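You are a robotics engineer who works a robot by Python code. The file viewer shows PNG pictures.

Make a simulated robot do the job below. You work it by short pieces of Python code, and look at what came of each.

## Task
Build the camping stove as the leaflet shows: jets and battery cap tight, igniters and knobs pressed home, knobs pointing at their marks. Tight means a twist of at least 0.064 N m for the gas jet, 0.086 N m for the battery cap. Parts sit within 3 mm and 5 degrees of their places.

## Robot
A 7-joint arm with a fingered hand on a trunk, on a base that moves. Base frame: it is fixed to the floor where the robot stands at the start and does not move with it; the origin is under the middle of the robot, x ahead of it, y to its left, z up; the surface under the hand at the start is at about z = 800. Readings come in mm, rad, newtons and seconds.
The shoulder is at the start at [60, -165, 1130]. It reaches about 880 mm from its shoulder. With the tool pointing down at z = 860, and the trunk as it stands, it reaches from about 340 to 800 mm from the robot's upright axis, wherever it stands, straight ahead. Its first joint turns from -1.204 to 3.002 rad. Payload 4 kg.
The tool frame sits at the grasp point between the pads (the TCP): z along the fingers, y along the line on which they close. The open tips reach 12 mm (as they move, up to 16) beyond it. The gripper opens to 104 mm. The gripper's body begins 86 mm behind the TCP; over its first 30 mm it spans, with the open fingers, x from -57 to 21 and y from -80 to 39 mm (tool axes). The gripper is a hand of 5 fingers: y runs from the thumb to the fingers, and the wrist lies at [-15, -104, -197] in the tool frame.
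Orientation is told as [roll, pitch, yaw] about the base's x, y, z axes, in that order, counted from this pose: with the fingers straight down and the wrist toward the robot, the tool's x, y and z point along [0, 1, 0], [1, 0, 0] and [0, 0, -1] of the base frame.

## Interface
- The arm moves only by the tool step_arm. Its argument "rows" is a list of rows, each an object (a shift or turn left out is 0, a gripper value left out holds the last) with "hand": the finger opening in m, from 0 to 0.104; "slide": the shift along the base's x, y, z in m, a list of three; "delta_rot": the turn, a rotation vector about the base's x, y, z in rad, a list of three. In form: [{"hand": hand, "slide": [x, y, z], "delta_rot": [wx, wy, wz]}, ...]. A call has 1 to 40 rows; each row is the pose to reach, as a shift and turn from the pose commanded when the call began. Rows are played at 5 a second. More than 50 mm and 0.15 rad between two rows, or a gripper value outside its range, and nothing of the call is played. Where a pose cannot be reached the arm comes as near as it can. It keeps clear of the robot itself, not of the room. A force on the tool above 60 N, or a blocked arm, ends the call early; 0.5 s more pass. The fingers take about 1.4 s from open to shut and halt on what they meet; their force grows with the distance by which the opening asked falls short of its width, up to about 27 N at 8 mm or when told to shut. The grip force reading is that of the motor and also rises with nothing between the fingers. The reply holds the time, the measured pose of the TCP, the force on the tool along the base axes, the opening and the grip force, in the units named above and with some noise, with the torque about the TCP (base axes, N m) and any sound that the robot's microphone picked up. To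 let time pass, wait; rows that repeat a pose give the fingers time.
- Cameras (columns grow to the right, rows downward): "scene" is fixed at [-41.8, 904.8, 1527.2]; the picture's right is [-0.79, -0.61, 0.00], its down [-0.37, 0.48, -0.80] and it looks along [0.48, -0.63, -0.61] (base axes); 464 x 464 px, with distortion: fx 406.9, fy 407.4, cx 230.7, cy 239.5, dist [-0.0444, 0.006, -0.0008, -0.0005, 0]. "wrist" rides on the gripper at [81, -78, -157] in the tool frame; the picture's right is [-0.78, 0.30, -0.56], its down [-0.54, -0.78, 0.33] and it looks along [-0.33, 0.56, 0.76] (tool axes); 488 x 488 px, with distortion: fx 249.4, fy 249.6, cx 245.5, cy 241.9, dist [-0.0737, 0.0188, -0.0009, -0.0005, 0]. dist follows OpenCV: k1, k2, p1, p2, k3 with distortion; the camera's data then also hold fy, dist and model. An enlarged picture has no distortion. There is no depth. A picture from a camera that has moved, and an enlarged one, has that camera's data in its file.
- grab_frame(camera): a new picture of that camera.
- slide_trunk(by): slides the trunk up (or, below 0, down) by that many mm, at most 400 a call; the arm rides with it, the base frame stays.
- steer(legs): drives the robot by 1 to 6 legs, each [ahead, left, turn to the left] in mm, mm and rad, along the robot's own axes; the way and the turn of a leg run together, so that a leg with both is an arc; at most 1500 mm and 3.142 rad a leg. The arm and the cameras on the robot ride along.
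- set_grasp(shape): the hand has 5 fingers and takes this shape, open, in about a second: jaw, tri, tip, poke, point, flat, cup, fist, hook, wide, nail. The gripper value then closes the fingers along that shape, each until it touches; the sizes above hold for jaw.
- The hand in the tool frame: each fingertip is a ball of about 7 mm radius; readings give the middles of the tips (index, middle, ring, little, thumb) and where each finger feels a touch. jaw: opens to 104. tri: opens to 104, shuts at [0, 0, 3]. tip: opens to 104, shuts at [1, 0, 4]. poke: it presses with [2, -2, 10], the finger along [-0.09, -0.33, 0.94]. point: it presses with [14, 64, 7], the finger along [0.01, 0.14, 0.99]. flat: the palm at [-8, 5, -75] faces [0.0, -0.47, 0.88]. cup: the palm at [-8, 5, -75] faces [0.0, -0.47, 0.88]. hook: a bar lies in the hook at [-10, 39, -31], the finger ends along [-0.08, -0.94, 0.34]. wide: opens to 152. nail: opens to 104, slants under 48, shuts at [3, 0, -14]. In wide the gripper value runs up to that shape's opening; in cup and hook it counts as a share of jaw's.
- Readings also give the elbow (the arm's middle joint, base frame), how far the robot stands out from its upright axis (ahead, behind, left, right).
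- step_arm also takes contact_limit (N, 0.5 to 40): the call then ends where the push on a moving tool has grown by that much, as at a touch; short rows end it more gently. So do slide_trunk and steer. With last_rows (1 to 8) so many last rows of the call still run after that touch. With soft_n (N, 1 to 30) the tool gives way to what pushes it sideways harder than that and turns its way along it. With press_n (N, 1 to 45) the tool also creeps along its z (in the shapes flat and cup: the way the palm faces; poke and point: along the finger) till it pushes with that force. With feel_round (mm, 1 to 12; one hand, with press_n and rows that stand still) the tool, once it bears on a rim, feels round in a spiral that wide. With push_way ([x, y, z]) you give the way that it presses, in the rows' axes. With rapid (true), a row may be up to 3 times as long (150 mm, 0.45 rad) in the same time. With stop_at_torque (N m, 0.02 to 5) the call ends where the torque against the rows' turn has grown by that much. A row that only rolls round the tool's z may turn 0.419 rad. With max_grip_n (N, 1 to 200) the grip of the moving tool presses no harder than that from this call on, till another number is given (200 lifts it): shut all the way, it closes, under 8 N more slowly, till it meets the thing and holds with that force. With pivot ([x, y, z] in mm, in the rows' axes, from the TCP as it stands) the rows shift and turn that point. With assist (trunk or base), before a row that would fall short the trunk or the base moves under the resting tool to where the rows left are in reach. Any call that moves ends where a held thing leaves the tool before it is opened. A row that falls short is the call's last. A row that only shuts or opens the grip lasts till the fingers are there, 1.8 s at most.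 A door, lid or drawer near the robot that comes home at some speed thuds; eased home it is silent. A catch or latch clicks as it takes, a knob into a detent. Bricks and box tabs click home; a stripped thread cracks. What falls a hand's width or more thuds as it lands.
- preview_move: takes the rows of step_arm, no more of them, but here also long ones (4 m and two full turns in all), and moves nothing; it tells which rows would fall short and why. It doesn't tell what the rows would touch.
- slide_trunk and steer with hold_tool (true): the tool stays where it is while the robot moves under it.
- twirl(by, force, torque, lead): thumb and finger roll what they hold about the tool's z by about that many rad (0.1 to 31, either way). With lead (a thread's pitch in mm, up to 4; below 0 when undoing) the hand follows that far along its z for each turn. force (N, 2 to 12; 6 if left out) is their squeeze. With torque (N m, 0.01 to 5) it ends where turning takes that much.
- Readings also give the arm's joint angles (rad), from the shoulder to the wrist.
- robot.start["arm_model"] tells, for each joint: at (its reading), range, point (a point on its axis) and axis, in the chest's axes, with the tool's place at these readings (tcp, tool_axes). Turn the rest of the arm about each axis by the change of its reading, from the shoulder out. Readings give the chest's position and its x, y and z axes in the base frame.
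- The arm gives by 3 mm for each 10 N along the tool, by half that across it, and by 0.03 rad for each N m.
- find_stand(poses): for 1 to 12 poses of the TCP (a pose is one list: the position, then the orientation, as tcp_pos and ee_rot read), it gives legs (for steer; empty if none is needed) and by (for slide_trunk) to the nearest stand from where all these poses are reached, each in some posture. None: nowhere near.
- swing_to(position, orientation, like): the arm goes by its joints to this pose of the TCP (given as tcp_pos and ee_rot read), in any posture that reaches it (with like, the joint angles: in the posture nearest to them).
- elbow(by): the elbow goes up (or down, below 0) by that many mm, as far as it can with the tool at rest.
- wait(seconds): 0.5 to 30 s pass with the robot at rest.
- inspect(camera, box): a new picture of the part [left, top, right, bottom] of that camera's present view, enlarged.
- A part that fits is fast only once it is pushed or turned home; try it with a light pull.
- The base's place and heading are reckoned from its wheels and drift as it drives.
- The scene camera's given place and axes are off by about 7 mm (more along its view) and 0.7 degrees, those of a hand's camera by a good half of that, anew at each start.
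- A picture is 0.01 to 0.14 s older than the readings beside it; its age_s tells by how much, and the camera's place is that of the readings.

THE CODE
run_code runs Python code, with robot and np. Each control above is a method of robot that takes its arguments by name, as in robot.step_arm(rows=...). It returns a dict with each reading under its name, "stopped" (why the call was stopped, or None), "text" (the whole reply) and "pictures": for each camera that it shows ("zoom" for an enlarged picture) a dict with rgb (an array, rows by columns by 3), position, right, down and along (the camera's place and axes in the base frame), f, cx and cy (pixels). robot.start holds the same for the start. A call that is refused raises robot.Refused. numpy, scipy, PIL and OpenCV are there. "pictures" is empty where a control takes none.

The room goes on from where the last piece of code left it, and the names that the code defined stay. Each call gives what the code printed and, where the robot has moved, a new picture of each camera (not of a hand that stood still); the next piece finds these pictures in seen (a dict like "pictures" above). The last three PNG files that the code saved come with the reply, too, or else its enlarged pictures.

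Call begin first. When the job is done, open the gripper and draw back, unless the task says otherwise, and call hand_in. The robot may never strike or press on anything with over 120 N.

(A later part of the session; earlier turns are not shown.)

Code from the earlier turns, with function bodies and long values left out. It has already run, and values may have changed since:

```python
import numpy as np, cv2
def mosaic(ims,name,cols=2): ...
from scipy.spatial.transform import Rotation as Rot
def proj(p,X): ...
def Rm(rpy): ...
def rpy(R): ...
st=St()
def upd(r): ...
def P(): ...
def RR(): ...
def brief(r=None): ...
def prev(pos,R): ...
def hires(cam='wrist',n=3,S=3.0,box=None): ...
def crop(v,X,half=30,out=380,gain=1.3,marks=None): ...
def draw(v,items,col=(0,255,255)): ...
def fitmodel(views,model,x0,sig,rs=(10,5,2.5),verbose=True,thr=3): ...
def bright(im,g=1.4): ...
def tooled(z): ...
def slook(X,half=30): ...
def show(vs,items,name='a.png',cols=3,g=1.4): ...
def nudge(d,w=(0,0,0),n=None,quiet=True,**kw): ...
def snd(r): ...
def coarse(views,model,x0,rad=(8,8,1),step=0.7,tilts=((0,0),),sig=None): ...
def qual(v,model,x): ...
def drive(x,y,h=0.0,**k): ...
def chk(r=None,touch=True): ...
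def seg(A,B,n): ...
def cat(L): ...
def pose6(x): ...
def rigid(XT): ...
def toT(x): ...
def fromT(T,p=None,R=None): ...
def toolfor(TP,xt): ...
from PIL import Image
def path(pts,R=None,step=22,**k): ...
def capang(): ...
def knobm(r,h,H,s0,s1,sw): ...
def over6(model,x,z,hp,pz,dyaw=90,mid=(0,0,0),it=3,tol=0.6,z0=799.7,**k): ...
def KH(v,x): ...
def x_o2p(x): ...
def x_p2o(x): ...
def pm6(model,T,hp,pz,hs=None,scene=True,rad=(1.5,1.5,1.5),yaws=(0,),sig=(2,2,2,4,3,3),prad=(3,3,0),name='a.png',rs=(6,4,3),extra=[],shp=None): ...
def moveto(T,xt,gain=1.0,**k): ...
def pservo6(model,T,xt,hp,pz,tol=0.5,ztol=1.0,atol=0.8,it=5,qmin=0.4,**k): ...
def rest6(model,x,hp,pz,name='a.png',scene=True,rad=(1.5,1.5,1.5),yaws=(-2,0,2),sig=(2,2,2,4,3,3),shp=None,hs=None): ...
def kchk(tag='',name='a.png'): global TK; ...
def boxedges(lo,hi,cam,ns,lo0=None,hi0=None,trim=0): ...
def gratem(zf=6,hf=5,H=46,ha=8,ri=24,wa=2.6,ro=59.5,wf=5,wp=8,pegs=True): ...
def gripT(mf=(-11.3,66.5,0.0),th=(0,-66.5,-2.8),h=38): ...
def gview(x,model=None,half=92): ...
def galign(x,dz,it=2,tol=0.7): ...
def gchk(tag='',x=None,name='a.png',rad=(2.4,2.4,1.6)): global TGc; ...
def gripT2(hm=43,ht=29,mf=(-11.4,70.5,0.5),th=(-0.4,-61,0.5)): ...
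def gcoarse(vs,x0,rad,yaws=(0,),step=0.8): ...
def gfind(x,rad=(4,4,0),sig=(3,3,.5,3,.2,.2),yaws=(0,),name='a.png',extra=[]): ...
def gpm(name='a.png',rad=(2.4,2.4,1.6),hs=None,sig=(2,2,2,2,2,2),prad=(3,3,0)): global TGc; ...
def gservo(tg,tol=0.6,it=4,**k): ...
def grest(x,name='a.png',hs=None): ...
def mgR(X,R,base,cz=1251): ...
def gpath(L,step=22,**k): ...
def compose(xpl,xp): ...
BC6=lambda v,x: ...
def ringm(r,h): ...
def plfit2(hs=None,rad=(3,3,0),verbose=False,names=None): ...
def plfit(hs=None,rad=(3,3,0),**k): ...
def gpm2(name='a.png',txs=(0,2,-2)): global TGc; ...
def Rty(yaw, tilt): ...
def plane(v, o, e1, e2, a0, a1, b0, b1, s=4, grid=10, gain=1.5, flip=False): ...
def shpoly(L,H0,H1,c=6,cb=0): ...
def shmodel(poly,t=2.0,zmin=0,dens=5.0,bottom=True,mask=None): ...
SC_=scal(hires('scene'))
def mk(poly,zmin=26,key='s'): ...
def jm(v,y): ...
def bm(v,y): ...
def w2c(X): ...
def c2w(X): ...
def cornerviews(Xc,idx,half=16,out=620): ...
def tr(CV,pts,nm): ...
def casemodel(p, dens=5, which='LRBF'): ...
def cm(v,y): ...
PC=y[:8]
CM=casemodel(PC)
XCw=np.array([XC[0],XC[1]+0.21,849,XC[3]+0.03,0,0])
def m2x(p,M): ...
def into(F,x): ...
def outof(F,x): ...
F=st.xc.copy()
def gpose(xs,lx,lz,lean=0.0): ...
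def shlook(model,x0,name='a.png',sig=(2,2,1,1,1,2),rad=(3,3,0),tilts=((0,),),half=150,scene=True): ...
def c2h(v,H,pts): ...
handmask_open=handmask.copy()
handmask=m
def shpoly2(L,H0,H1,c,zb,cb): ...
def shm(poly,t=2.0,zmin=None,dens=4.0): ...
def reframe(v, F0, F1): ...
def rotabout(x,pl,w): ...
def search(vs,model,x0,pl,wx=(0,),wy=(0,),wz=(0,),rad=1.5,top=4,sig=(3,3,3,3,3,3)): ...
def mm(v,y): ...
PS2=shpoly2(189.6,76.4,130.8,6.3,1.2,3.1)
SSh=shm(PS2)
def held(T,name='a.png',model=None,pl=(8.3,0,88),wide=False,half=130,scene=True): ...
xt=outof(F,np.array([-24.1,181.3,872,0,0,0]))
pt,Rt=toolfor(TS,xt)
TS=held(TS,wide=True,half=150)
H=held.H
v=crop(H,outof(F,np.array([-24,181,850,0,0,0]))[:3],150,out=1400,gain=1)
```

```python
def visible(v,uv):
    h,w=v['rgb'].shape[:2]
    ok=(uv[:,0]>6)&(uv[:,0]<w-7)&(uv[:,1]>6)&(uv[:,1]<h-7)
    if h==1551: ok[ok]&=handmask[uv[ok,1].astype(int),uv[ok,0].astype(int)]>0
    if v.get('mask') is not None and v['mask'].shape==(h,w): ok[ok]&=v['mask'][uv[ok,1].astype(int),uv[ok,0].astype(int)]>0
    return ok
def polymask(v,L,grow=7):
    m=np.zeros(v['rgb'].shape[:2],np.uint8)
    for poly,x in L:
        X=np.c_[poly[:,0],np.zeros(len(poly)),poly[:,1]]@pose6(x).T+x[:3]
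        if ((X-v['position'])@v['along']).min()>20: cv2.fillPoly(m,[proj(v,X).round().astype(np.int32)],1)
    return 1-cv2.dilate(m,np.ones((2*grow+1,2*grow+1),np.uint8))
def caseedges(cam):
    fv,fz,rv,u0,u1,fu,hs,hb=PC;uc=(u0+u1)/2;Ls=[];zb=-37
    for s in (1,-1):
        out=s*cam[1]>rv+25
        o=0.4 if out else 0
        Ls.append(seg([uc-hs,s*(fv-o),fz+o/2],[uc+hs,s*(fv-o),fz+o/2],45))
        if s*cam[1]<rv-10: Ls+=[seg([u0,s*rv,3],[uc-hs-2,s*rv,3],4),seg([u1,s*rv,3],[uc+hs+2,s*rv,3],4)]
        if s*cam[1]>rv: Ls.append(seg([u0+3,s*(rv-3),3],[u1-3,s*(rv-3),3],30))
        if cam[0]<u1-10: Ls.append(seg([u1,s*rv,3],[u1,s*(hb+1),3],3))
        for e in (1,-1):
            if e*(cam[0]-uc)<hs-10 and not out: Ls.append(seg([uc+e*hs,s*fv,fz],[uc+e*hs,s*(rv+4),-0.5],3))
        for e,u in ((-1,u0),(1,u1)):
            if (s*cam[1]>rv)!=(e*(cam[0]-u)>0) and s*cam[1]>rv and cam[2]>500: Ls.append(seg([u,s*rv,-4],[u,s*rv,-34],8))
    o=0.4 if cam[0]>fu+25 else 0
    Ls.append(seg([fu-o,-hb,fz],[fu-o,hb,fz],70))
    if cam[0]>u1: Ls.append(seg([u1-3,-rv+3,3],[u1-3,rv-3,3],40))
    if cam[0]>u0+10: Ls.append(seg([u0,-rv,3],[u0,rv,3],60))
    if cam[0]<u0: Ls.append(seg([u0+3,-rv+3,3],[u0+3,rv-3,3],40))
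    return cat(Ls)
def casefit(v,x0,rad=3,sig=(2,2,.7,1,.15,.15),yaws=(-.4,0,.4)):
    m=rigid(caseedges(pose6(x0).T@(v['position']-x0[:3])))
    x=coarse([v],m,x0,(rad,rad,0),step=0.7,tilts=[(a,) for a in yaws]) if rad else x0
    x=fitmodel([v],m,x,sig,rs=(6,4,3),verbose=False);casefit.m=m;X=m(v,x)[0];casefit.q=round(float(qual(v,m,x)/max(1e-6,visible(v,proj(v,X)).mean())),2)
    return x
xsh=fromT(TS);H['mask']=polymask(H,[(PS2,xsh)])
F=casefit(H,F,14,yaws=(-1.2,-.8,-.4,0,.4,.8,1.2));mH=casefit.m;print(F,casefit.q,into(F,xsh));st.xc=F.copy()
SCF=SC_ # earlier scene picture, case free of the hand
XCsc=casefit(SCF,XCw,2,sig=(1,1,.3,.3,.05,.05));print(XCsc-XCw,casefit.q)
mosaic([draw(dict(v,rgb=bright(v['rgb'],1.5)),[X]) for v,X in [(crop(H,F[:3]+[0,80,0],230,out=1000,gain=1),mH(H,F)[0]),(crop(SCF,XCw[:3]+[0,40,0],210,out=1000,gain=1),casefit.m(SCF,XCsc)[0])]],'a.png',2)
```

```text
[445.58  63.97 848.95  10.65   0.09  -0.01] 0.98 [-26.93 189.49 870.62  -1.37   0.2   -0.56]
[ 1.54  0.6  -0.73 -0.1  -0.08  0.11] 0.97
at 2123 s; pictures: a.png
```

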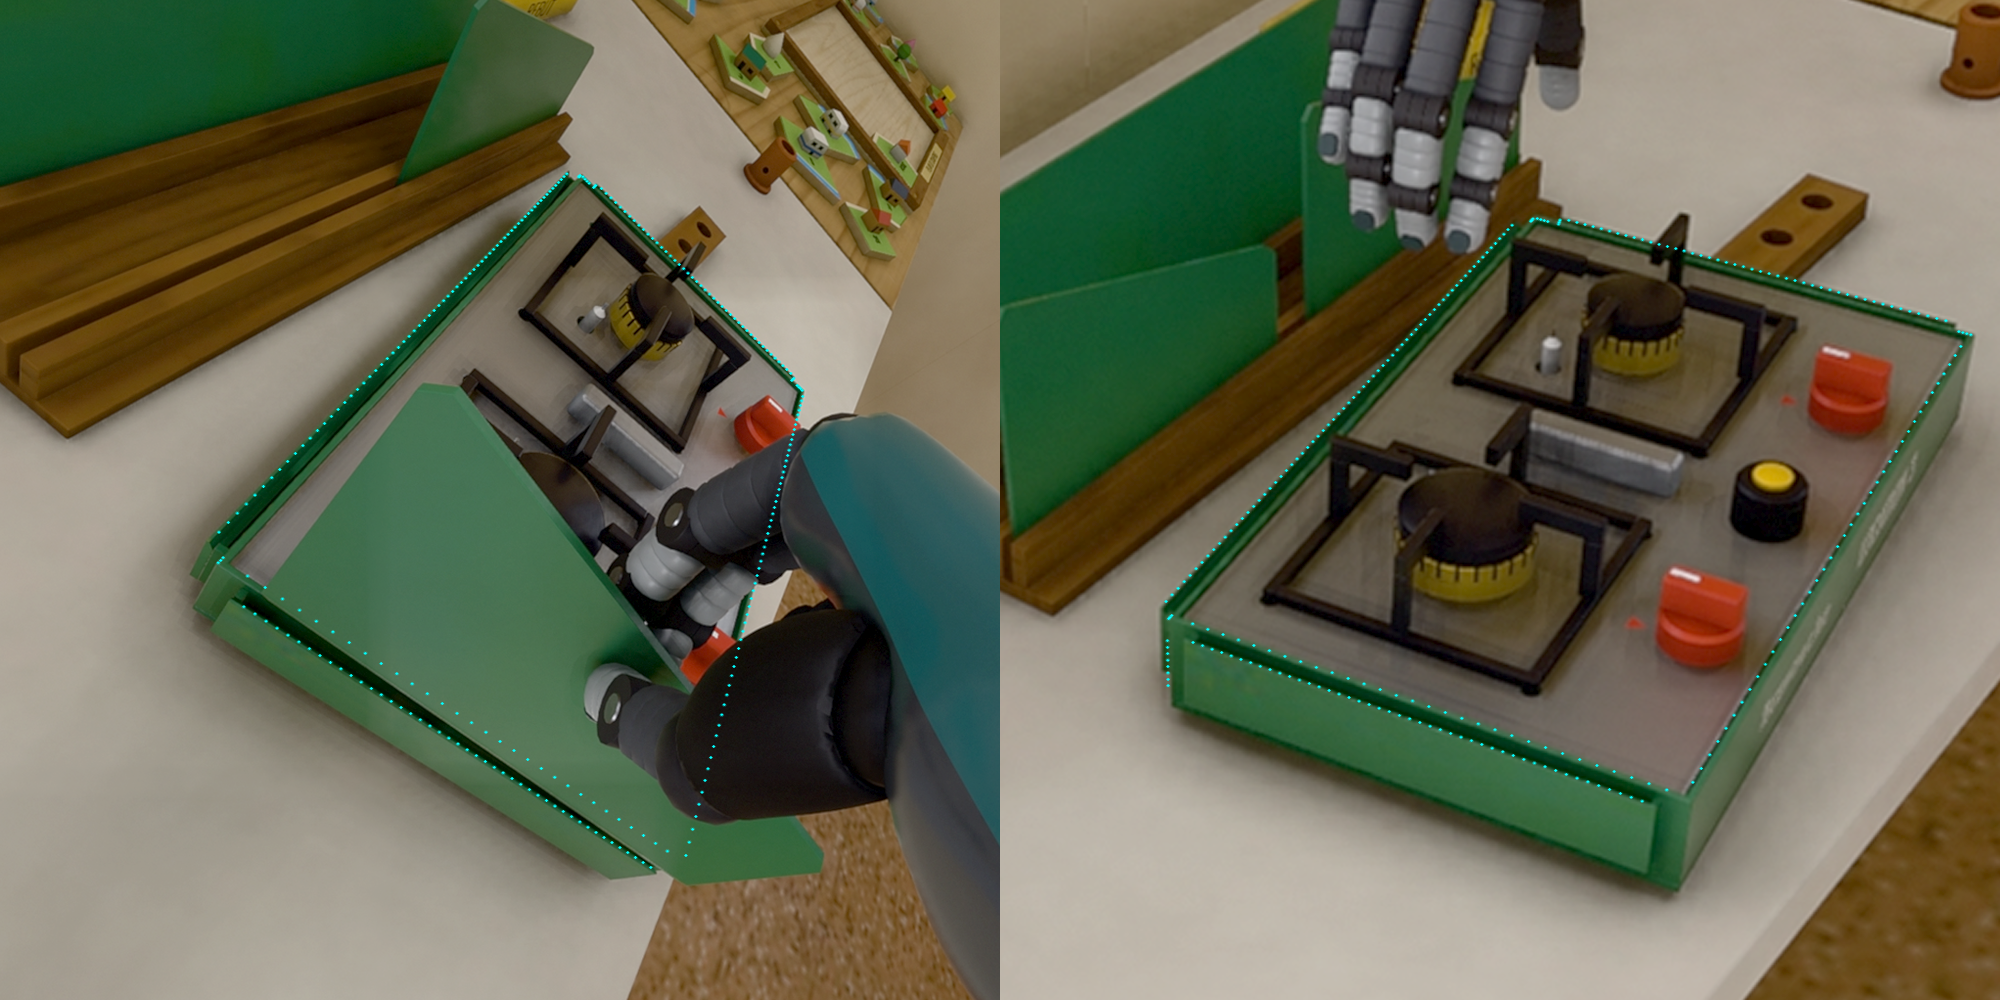

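```python
FID=np.array([0,0,849,0,0,0.])
others=[]   # shields already standing (poly, pose in case frame)
def smeas(T,poly=PS2,pl=(8.3,0,88),zmin=None,wide=False,name='a.png',half=130,crad=3,scene=True,smask=None):
    model=shm(poly,zmin=zmin)
    upd(robot.wait(seconds=0.5));H=tooled(hires());x0=fromT(T)
    r=(-3,-2,-1,0,1,2,3) if wide else (-1.5,0,1.5)
    xw,q=search([H],model,x0,pl,wx=r,wy=(-1.5,0,1.5),wz=r,rad=1.5,sig=(2,2,2,2,2,2))
    H['mask']=polymask(H,[(poly,xw)]+[(p,outof(st.xc,x)) for p,x in others]);F=casefit(H,st.xc,crad);qc=casefit.q;Xc=casefit.m(H,F)[0];H['mask']=None
    if qc<0.6: show([crop(H,F[:3],260,out=1200,gain=1)],[Xc],name,1);raise RuntimeError('case fit poor %s'%qc)
    st.xc=F;xw=into(F,xw);Hc=reframe(H,F,FID);x=xw;vs=[Hc]
    if scene:
        S=reframe(slook(outof(XCsc,xw)[:3]+[0,0,55],half),XCsc,FID);vs.append(S)
        x=fitmodel(vs,model,xw,(2,2,2,2,2,2),rs=(6,4,3),verbose=False)
    smeas.q=[round(float(qual(v,model,x)),2) for v in vs];T=toT(outof(F,x));smeas.vs=vs;smeas.xw=xw
    print(' shield',x,'(wrist only',xw,') q',smeas.q,'case',qc,'\n    pinch',T[0]+T[1]@pl,'rot',np.degrees(Rot.from_matrix(np.diag([1,-1,-1])@T[1]).as_rotvec()),'F',st.r['mean force'])
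    cs=[crop(v,x[:3]+[0,0,45],half,out=950,gain=1) for v in vs]
    mosaic([draw(dict(c,rgb=bright(c['rgb'],1.5)),[model(v,x)[0],rigid(caseedges(v['position']-[0,0,849]))(v,FID)[0]]) for c,v in zip(cs,vs)],name,2)
    return x,T
def smove(T,xt,gain=1.0,**k):
    p,R=toolfor(T,outof(st.xc,np.array(xt,float)));w=Rot.from_matrix(R@RR().T).as_rotvec();return nudge((p-P())*gain,w*gain,**k)
XL=np.array([-24.1,181.3,856,0,0,0])
smove(TS,XL+[0,0,3,0,0,0],contact_limit=2.5);chk()
x,TS=smeas(TS)
```

```text
shield [-23.55 181.45 858.63  -0.36   0.55   0.17] (wrist only [-23.37 181.83 859.74  -0.25   0.17   0.02] ) q [0.86, 0.92] case 0.94 
    pinch [-0.99  3.39  4.22] rot [ 6.86 -0.83 -6.6 ] F [0.11, -0.13, -0.95]
at 2125 s; pictures: scene, wrist, a.png
```

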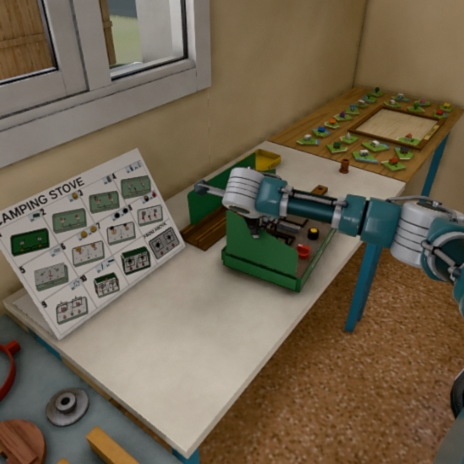

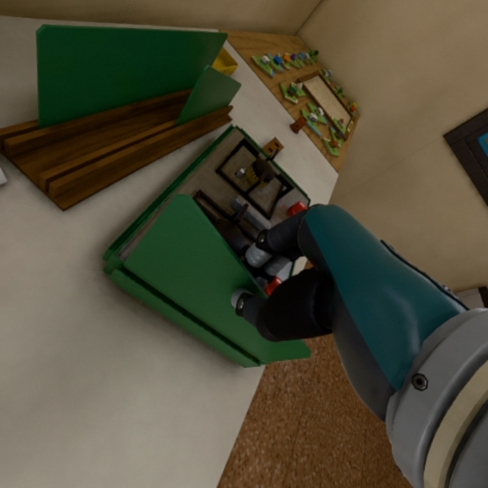

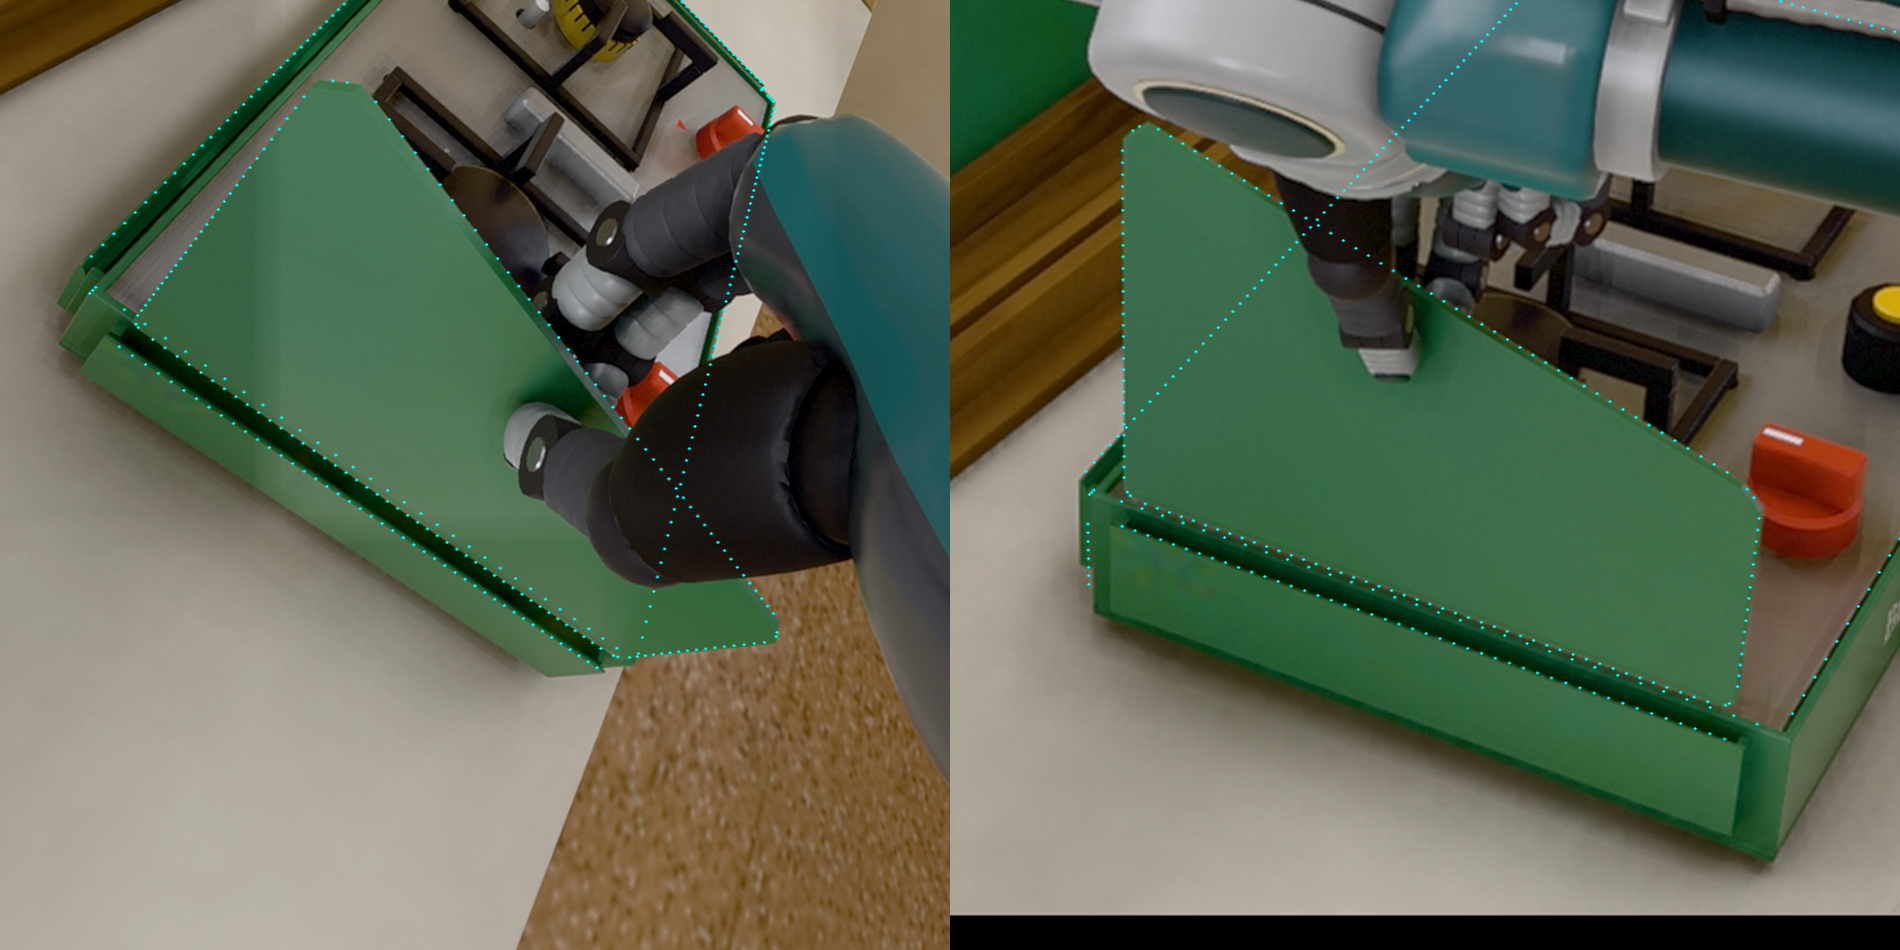

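```python
smove(TS,[-24.1,182.2,853.5,0,0,0],contact_limit=2.5);chk()
x,TS=smeas(TS)
if abs(x[0]+24.1)<2 and abs(x[1]-182.3)+abs(x[3])*1.66<2.1:
    smove(TS,[-24.1,181.7,841,0,0,0],n=6,contact_limit=2.5,quiet=False)
    x,TS=smeas(TS,zmin=852.5-841)
```

```text
shield [-24.58 181.51 852.74   0.33   0.56  -0.13] (wrist only [-24.68 182.54 855.09   0.27  -0.09  -0.15] ) q [0.74, 0.96] case 0.97 
    pinch [-1.02  4.22  5.45] rot [ 7.12 -0.98 -6.42] F [0.01, -0.03, -1.05]
t 2127.8 p [396.3, 244.2, 935.9] rot [-0.023, -0.13, -1.275] F [0.9, 0.5, -0.9] T [0.0, -0.02, 0.03] w 2.9 g 10.5 stop stopped in row 6: the force on the tool changed by as much as was asked; the commanded pose now lies on the row's line, as far along as the tool got
 shield [-27.74 182.19 845.53  -1.65  -0.35   2.57] (wrist only [-27.36 182.67 846.18  -1.38  -0.49   2.29] ) q [0.8, 0.73] case 0.99 
    pinch [-0.8   3.54  4.22] rot [ 7.33  1.75 -7.73] F [0.16, -0.09, 0.72]
at 2128 s; pictures: scene, wrist, a.png
```

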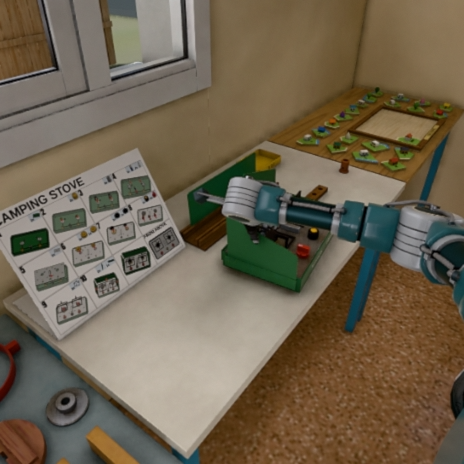

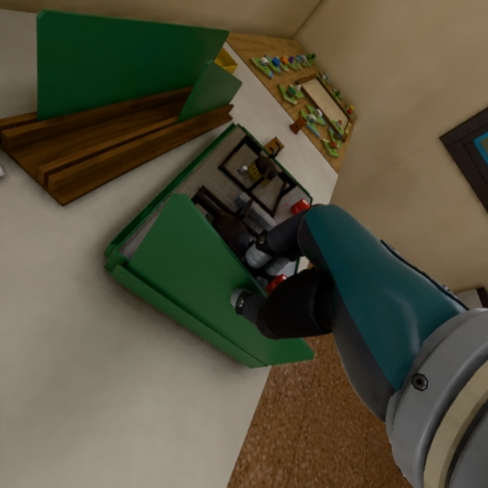

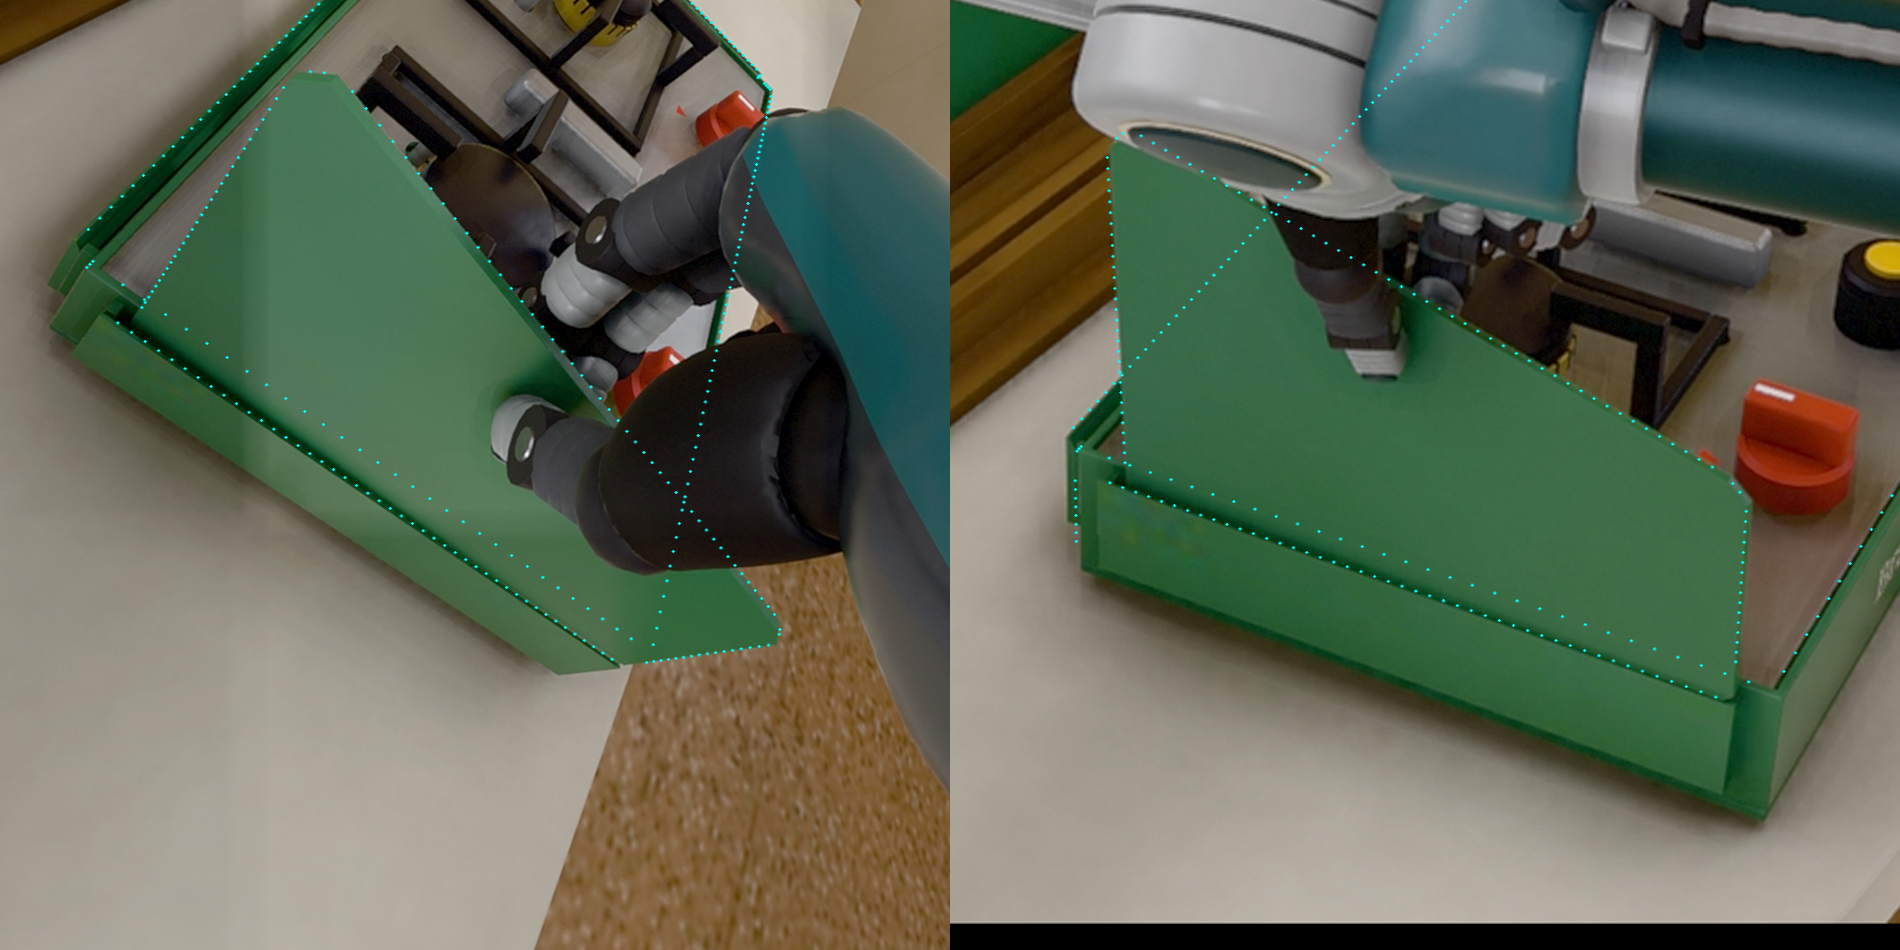

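```python
smove(TS,[-24.0,181.3,847.3,0.2,0,2.2],n=4,contact_limit=3,quiet=False)
x,TS=smeas(TS,zmin=8)
```

```text
t 2129.5 p [400.7, 245.3, 937.7] rot [-0.019, -0.124, -1.243] F [0.3, -0.4, 0.2] T [0.02, 0.0, 0.02] w 2.9 g 10.0 stop None
 shield [-23.26 180.01 847.02   0.32  -0.36   2.26] (wrist only [-23.13 180.16 847.42   0.43  -0.49   2.15] ) q [0.79, 0.85] case 0.99 
    pinch [-0.73  3.47  4.41] rot [ 6.86  1.61 -7.64] F [-0.11, -0.27, -0.77]
at 2130 s; pictures: scene, wrist, a.png
```

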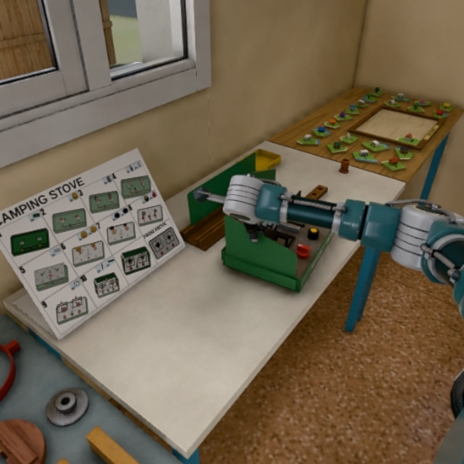

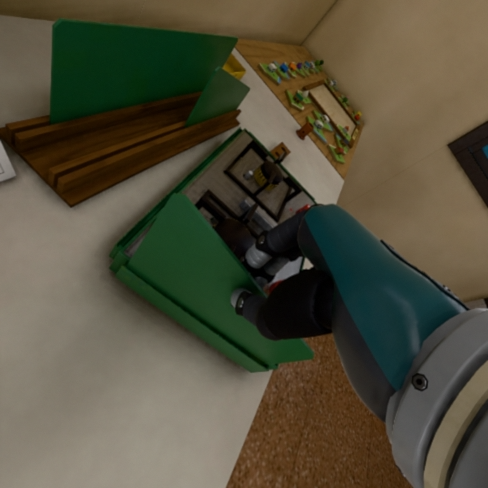

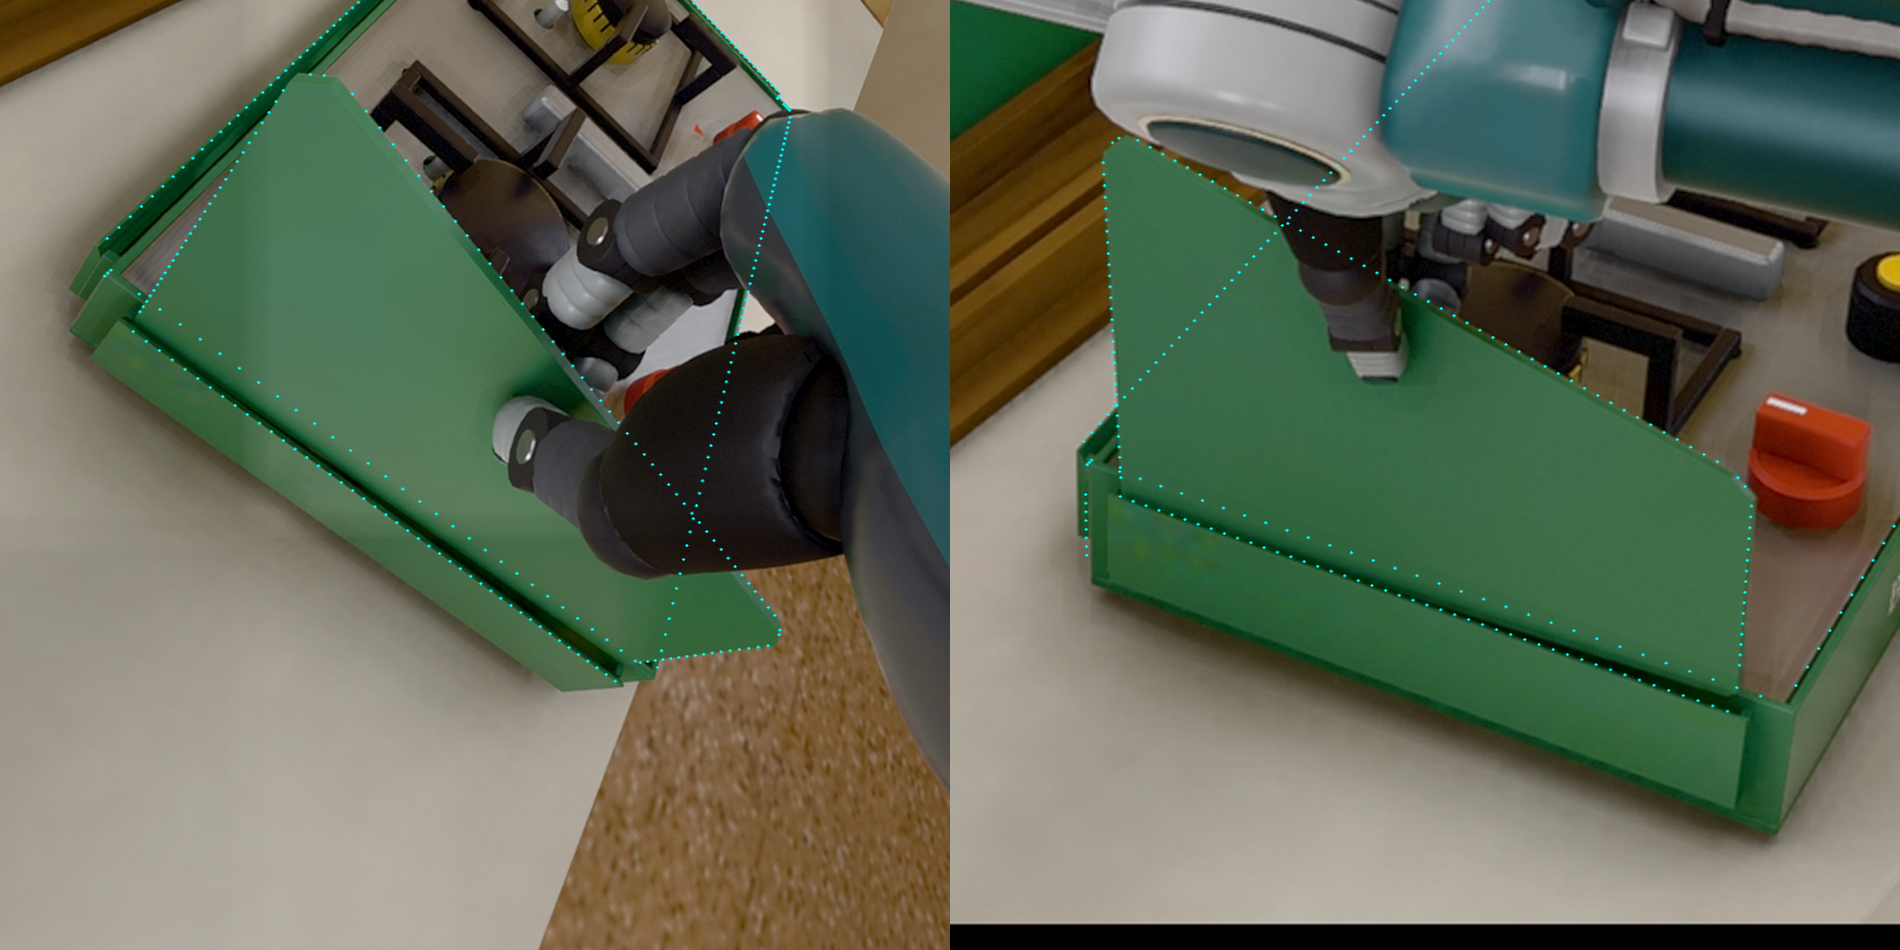

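```python
smove(TS,[-23.9,181.4,843,-0.1,0,0.6],n=5,contact_limit=2.5,quiet=False)
x,TS=smeas(TS,zmin=11)
```

```text
t 2131.5 p [396.6, 245.5, 933.4] rot [0.017, -0.121, -1.249] F [0.0, 0.4, -1.5] T [-0.02, 0.0, -0.01] w 3.8 g 10.2 stop None
 shield [-23.68 181.59 841.58  -0.41  -0.59   0.34] (wrist only [-23.2  182.42 842.47   0.01  -0.65  -0.09] ) q [0.71, 0.82] case 0.98 
    pinch [-0.69  4.02  5.13] rot [ 6.32  1.77 -8.27] F [-0.43, -0.19, -1.13]
at 2132 s; pictures: scene, wrist, a.png
```

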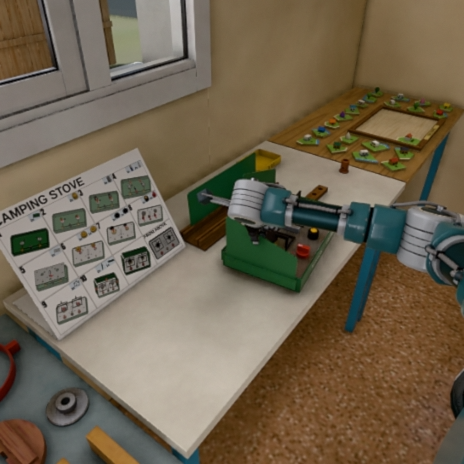

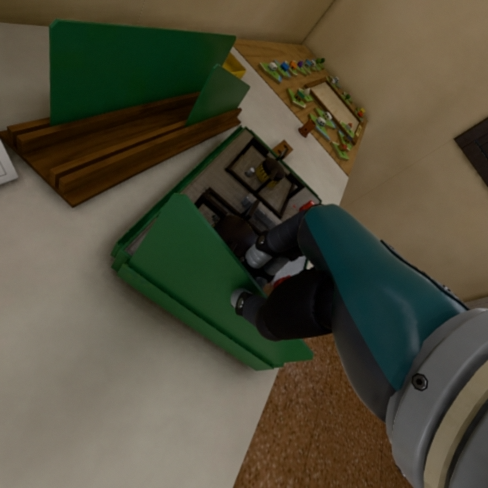

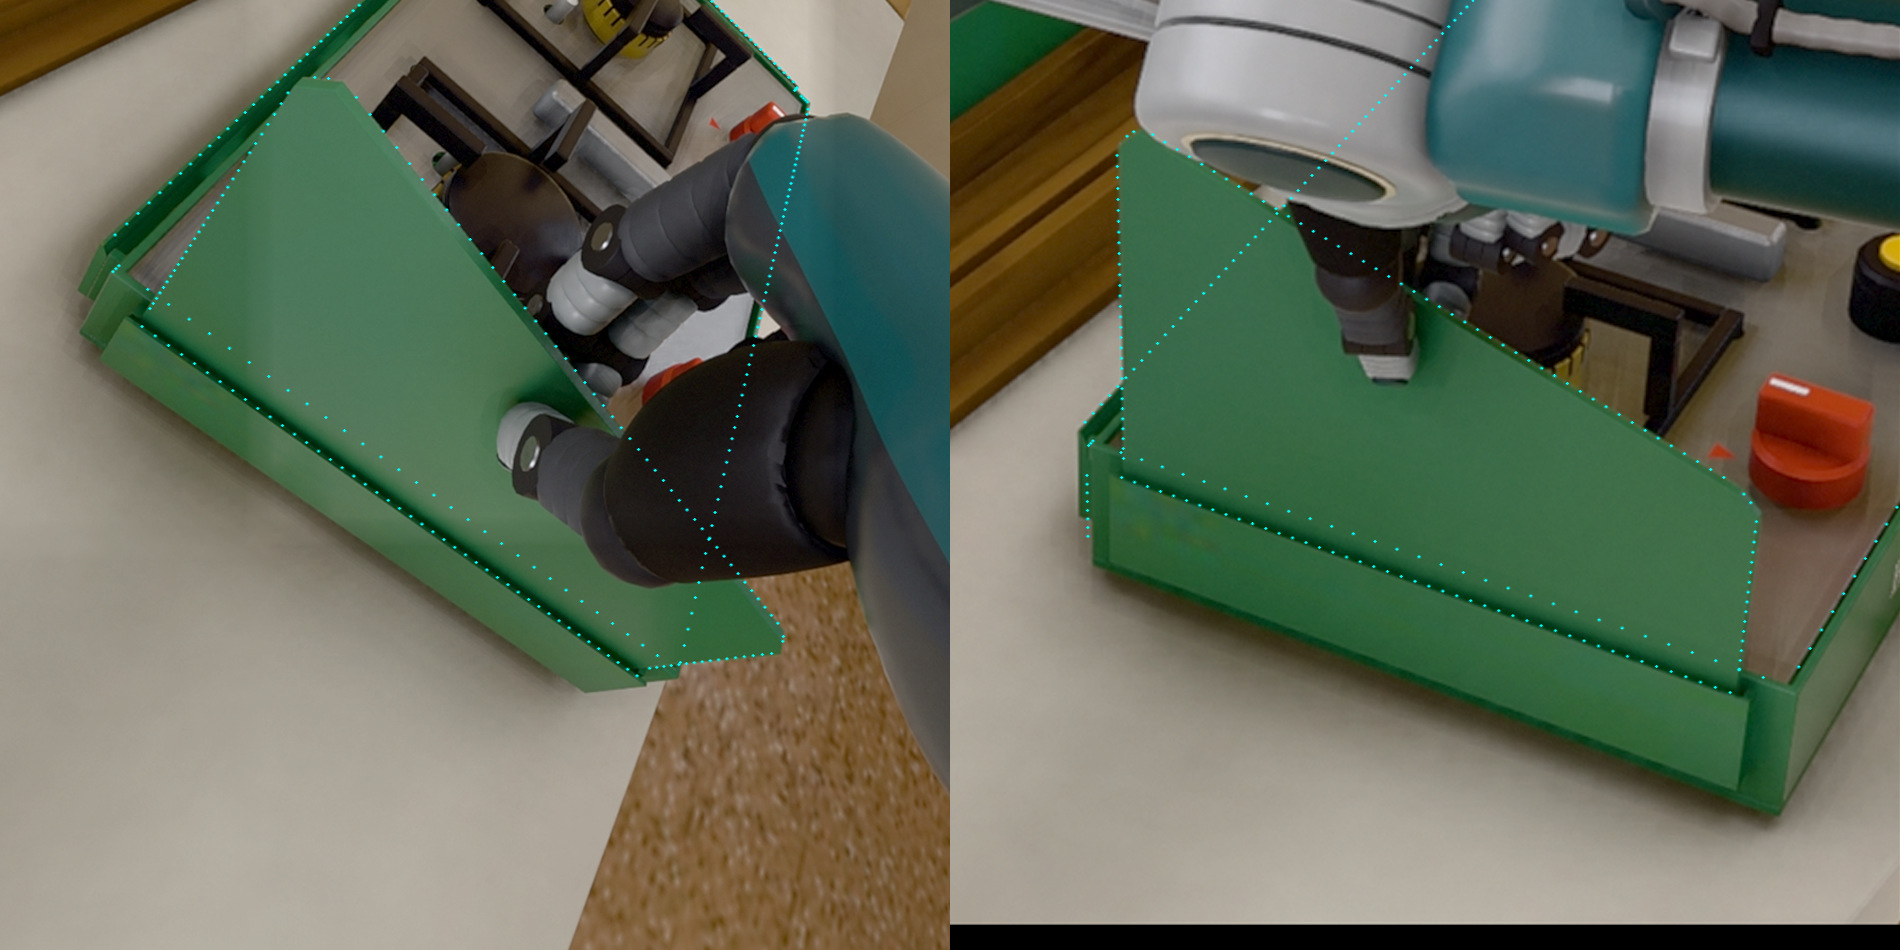

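```python
smove(TS,[-24.1,181.3,826,0,0,0],n=6,contact_limit=3,quiet=False)
x,TS=smeas(TS,zmin=29)
if not st.r['stopped'] and x[2]<829:
    smove(TS,[-24.1,181.3,808,0,0,0],n=10,contact_limit=3,quiet=False)
    x,TS=smeas(TS,zmin=42)
```

```text
t 2133.6 p [396.3, 242.7, 917.3] rot [0.019, -0.11, -1.252] F [0.5, -0.6, -1.6] T [0.03, 0.0, -0.01] w 3.8 g 10.1 stop None
 shield [-23.27 181.   825.65   0.03   1.01  -0.54] (wrist only [-22.98 181.09 826.49   0.2    0.62  -0.79] ) q [0.79, 0.85] case 0.99 
    pinch [-0.8   3.57  4.82] rot [ 7.13  0.87 -7.83] F [-0.04, 0.19, -0.97]
t 2136.1 p [397.3, 244.0, 909.8] rot [0.015, -0.118, -1.25] F [-0.5, -0.2, 0.7] T [0.03, -0.01, 0.01] w 4.2 g 10.2 stop stopped in row 7: the force on the tool changed by as much as was asked; the commanded pose now lies on the row's line, as far along as the tool got
 shield [-25.72 182.28 819.18  -0.44   0.45   0.69] (wrist only [-25.   182.37 820.5   -0.07  -0.25   0.15] ) q [0.78, 0.79] case 0.99 
    pinch [-0.94  4.03  5.04] rot [ 7.16  1.84 -8.27] F [0.29, -0.25, 0.44]
at 2137 s; pictures: scene, wrist, a.png
```

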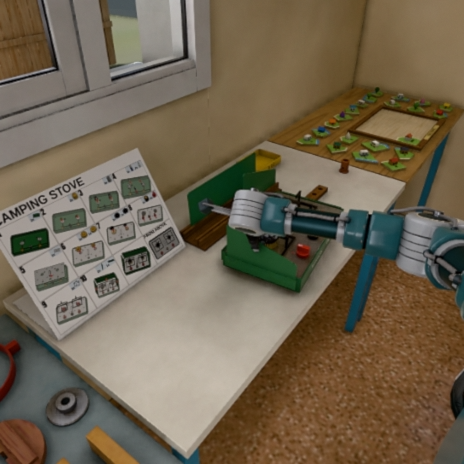

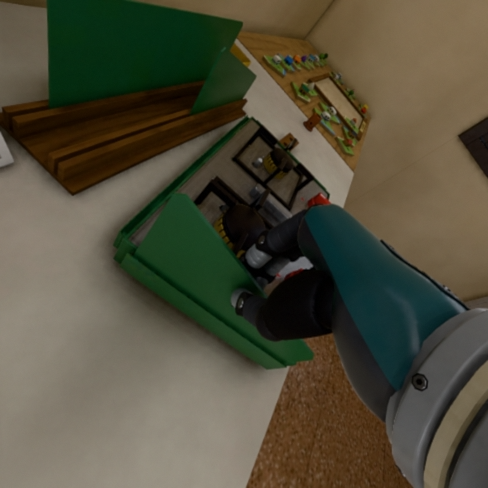

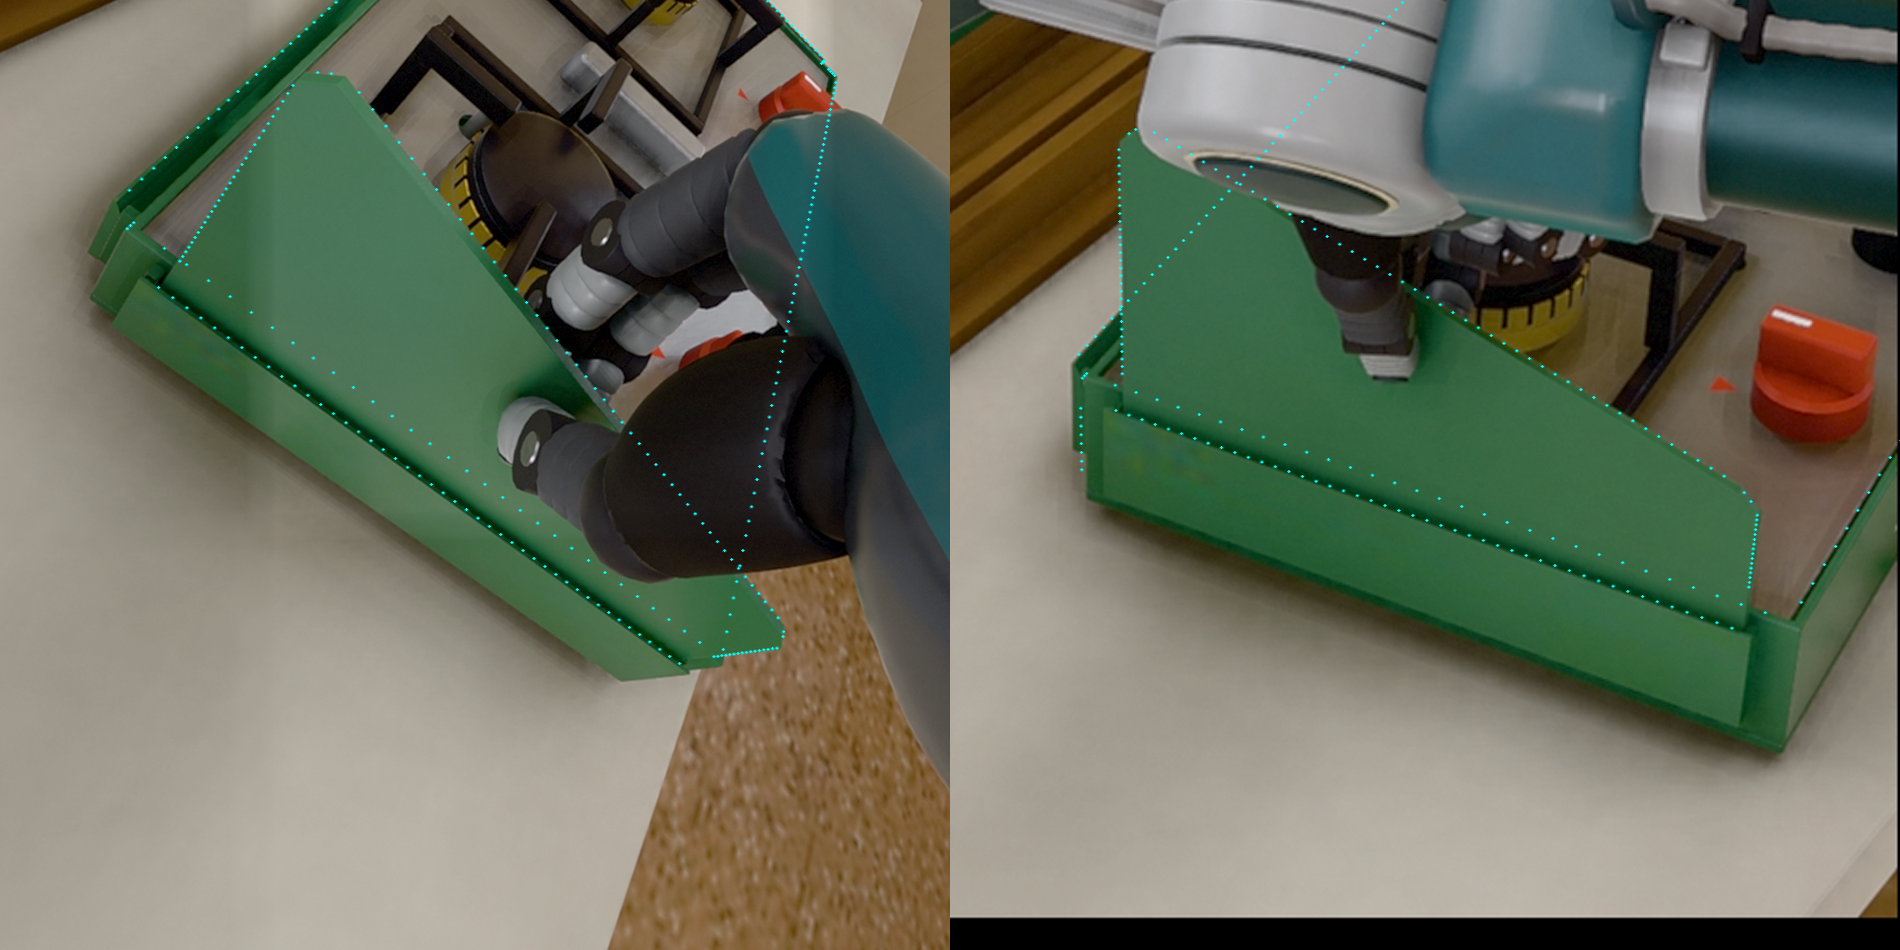

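```python
r=upd(robot.step_arm(rows=[{'hand':w/1000} for w in (4,8,12,16,20,22,22)]));snd(r);brief();print(r.get('touch'),r['fingertips'])
if not any(t is not None for t in (r.get('touch') or [])):
    nudge([0,0,50],n=7,contact_limit=2.5,quiet=False)
    nudge([0,0,60],n=3)
handmask=handmask_open
def srest(x0,poly=PS2,zmin=36,name='a.png',half=130,crad=3):
    model=shm(poly,zmin=zmin);upd(robot.wait(seconds=0.5));H=tooled(hires())
    H['mask']=polymask(H,[(poly,outof(st.xc,x0))]+[(p,outof(st.xc,x)) for p,x in others],10);F=casefit(H,st.xc,crad);qc=casefit.q;H['mask']=None;st.xc=F
    vs=[reframe(H,F,FID),reframe(slook(outof(XCsc,x0)[:3]+[0,0,55],half),XCsc,FID)]
    x,q=search(vs,model,np.array(x0,float),(0,0,15),wx=(-4,-3,-2,-1,0,1,2,3,4),rad=2.25,sig=(2,2,2,.5,3,3))
    print(' rest',x,q,'case',qc);srest.vs=vs
    cs=[crop(v,x[:3]+[0,0,55],half,out=950,gain=1) for v in vs]
    mosaic([draw(dict(c,rgb=bright(c['rgb'],1.5)),[model(v,x)[0]]) for c,v in zip(cs,vs)],name,2);return x
XSL=srest(np.array([-24.1,181.3,819,0,0,0]))
S=srest.vs[1];Image.fromarray(plane(S,(0,184.8,0),(-1,0,0),(0,0,1),-95,140,795,865,s=7,grid=5)).save('b.png')
```

```text
t 2139.0 p [396.5, 243.7, 911.7] rot [0.015, -0.119, -1.249] F [0.4, -0.3, 0.3] T [0.03, 0.01, 0.02] w 22.0 g 0.1 stop None
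None [[9.1, 17.9, 3.8], [-8.8, 17.6, 3.8], [-25.0, -7.8, -54.4], [-35.8, -8.3, -61.9], [-0.2, -19.1, 2.7]]
t 2141.4 p [396.0, 242.1, 960.8] rot [0.015, -0.119, -1.249] F [0.1, 1.0, 0.3] T [-0.02, 0.01, 0.0] w 22.0 g 0.1 stop None
 rest [-25.35 181.73 819.49  -0.14   2.63   0.32] [0.76 0.97] case 0.98
at 2143 s; pictures: scene, wrist, a.png, b.png
```

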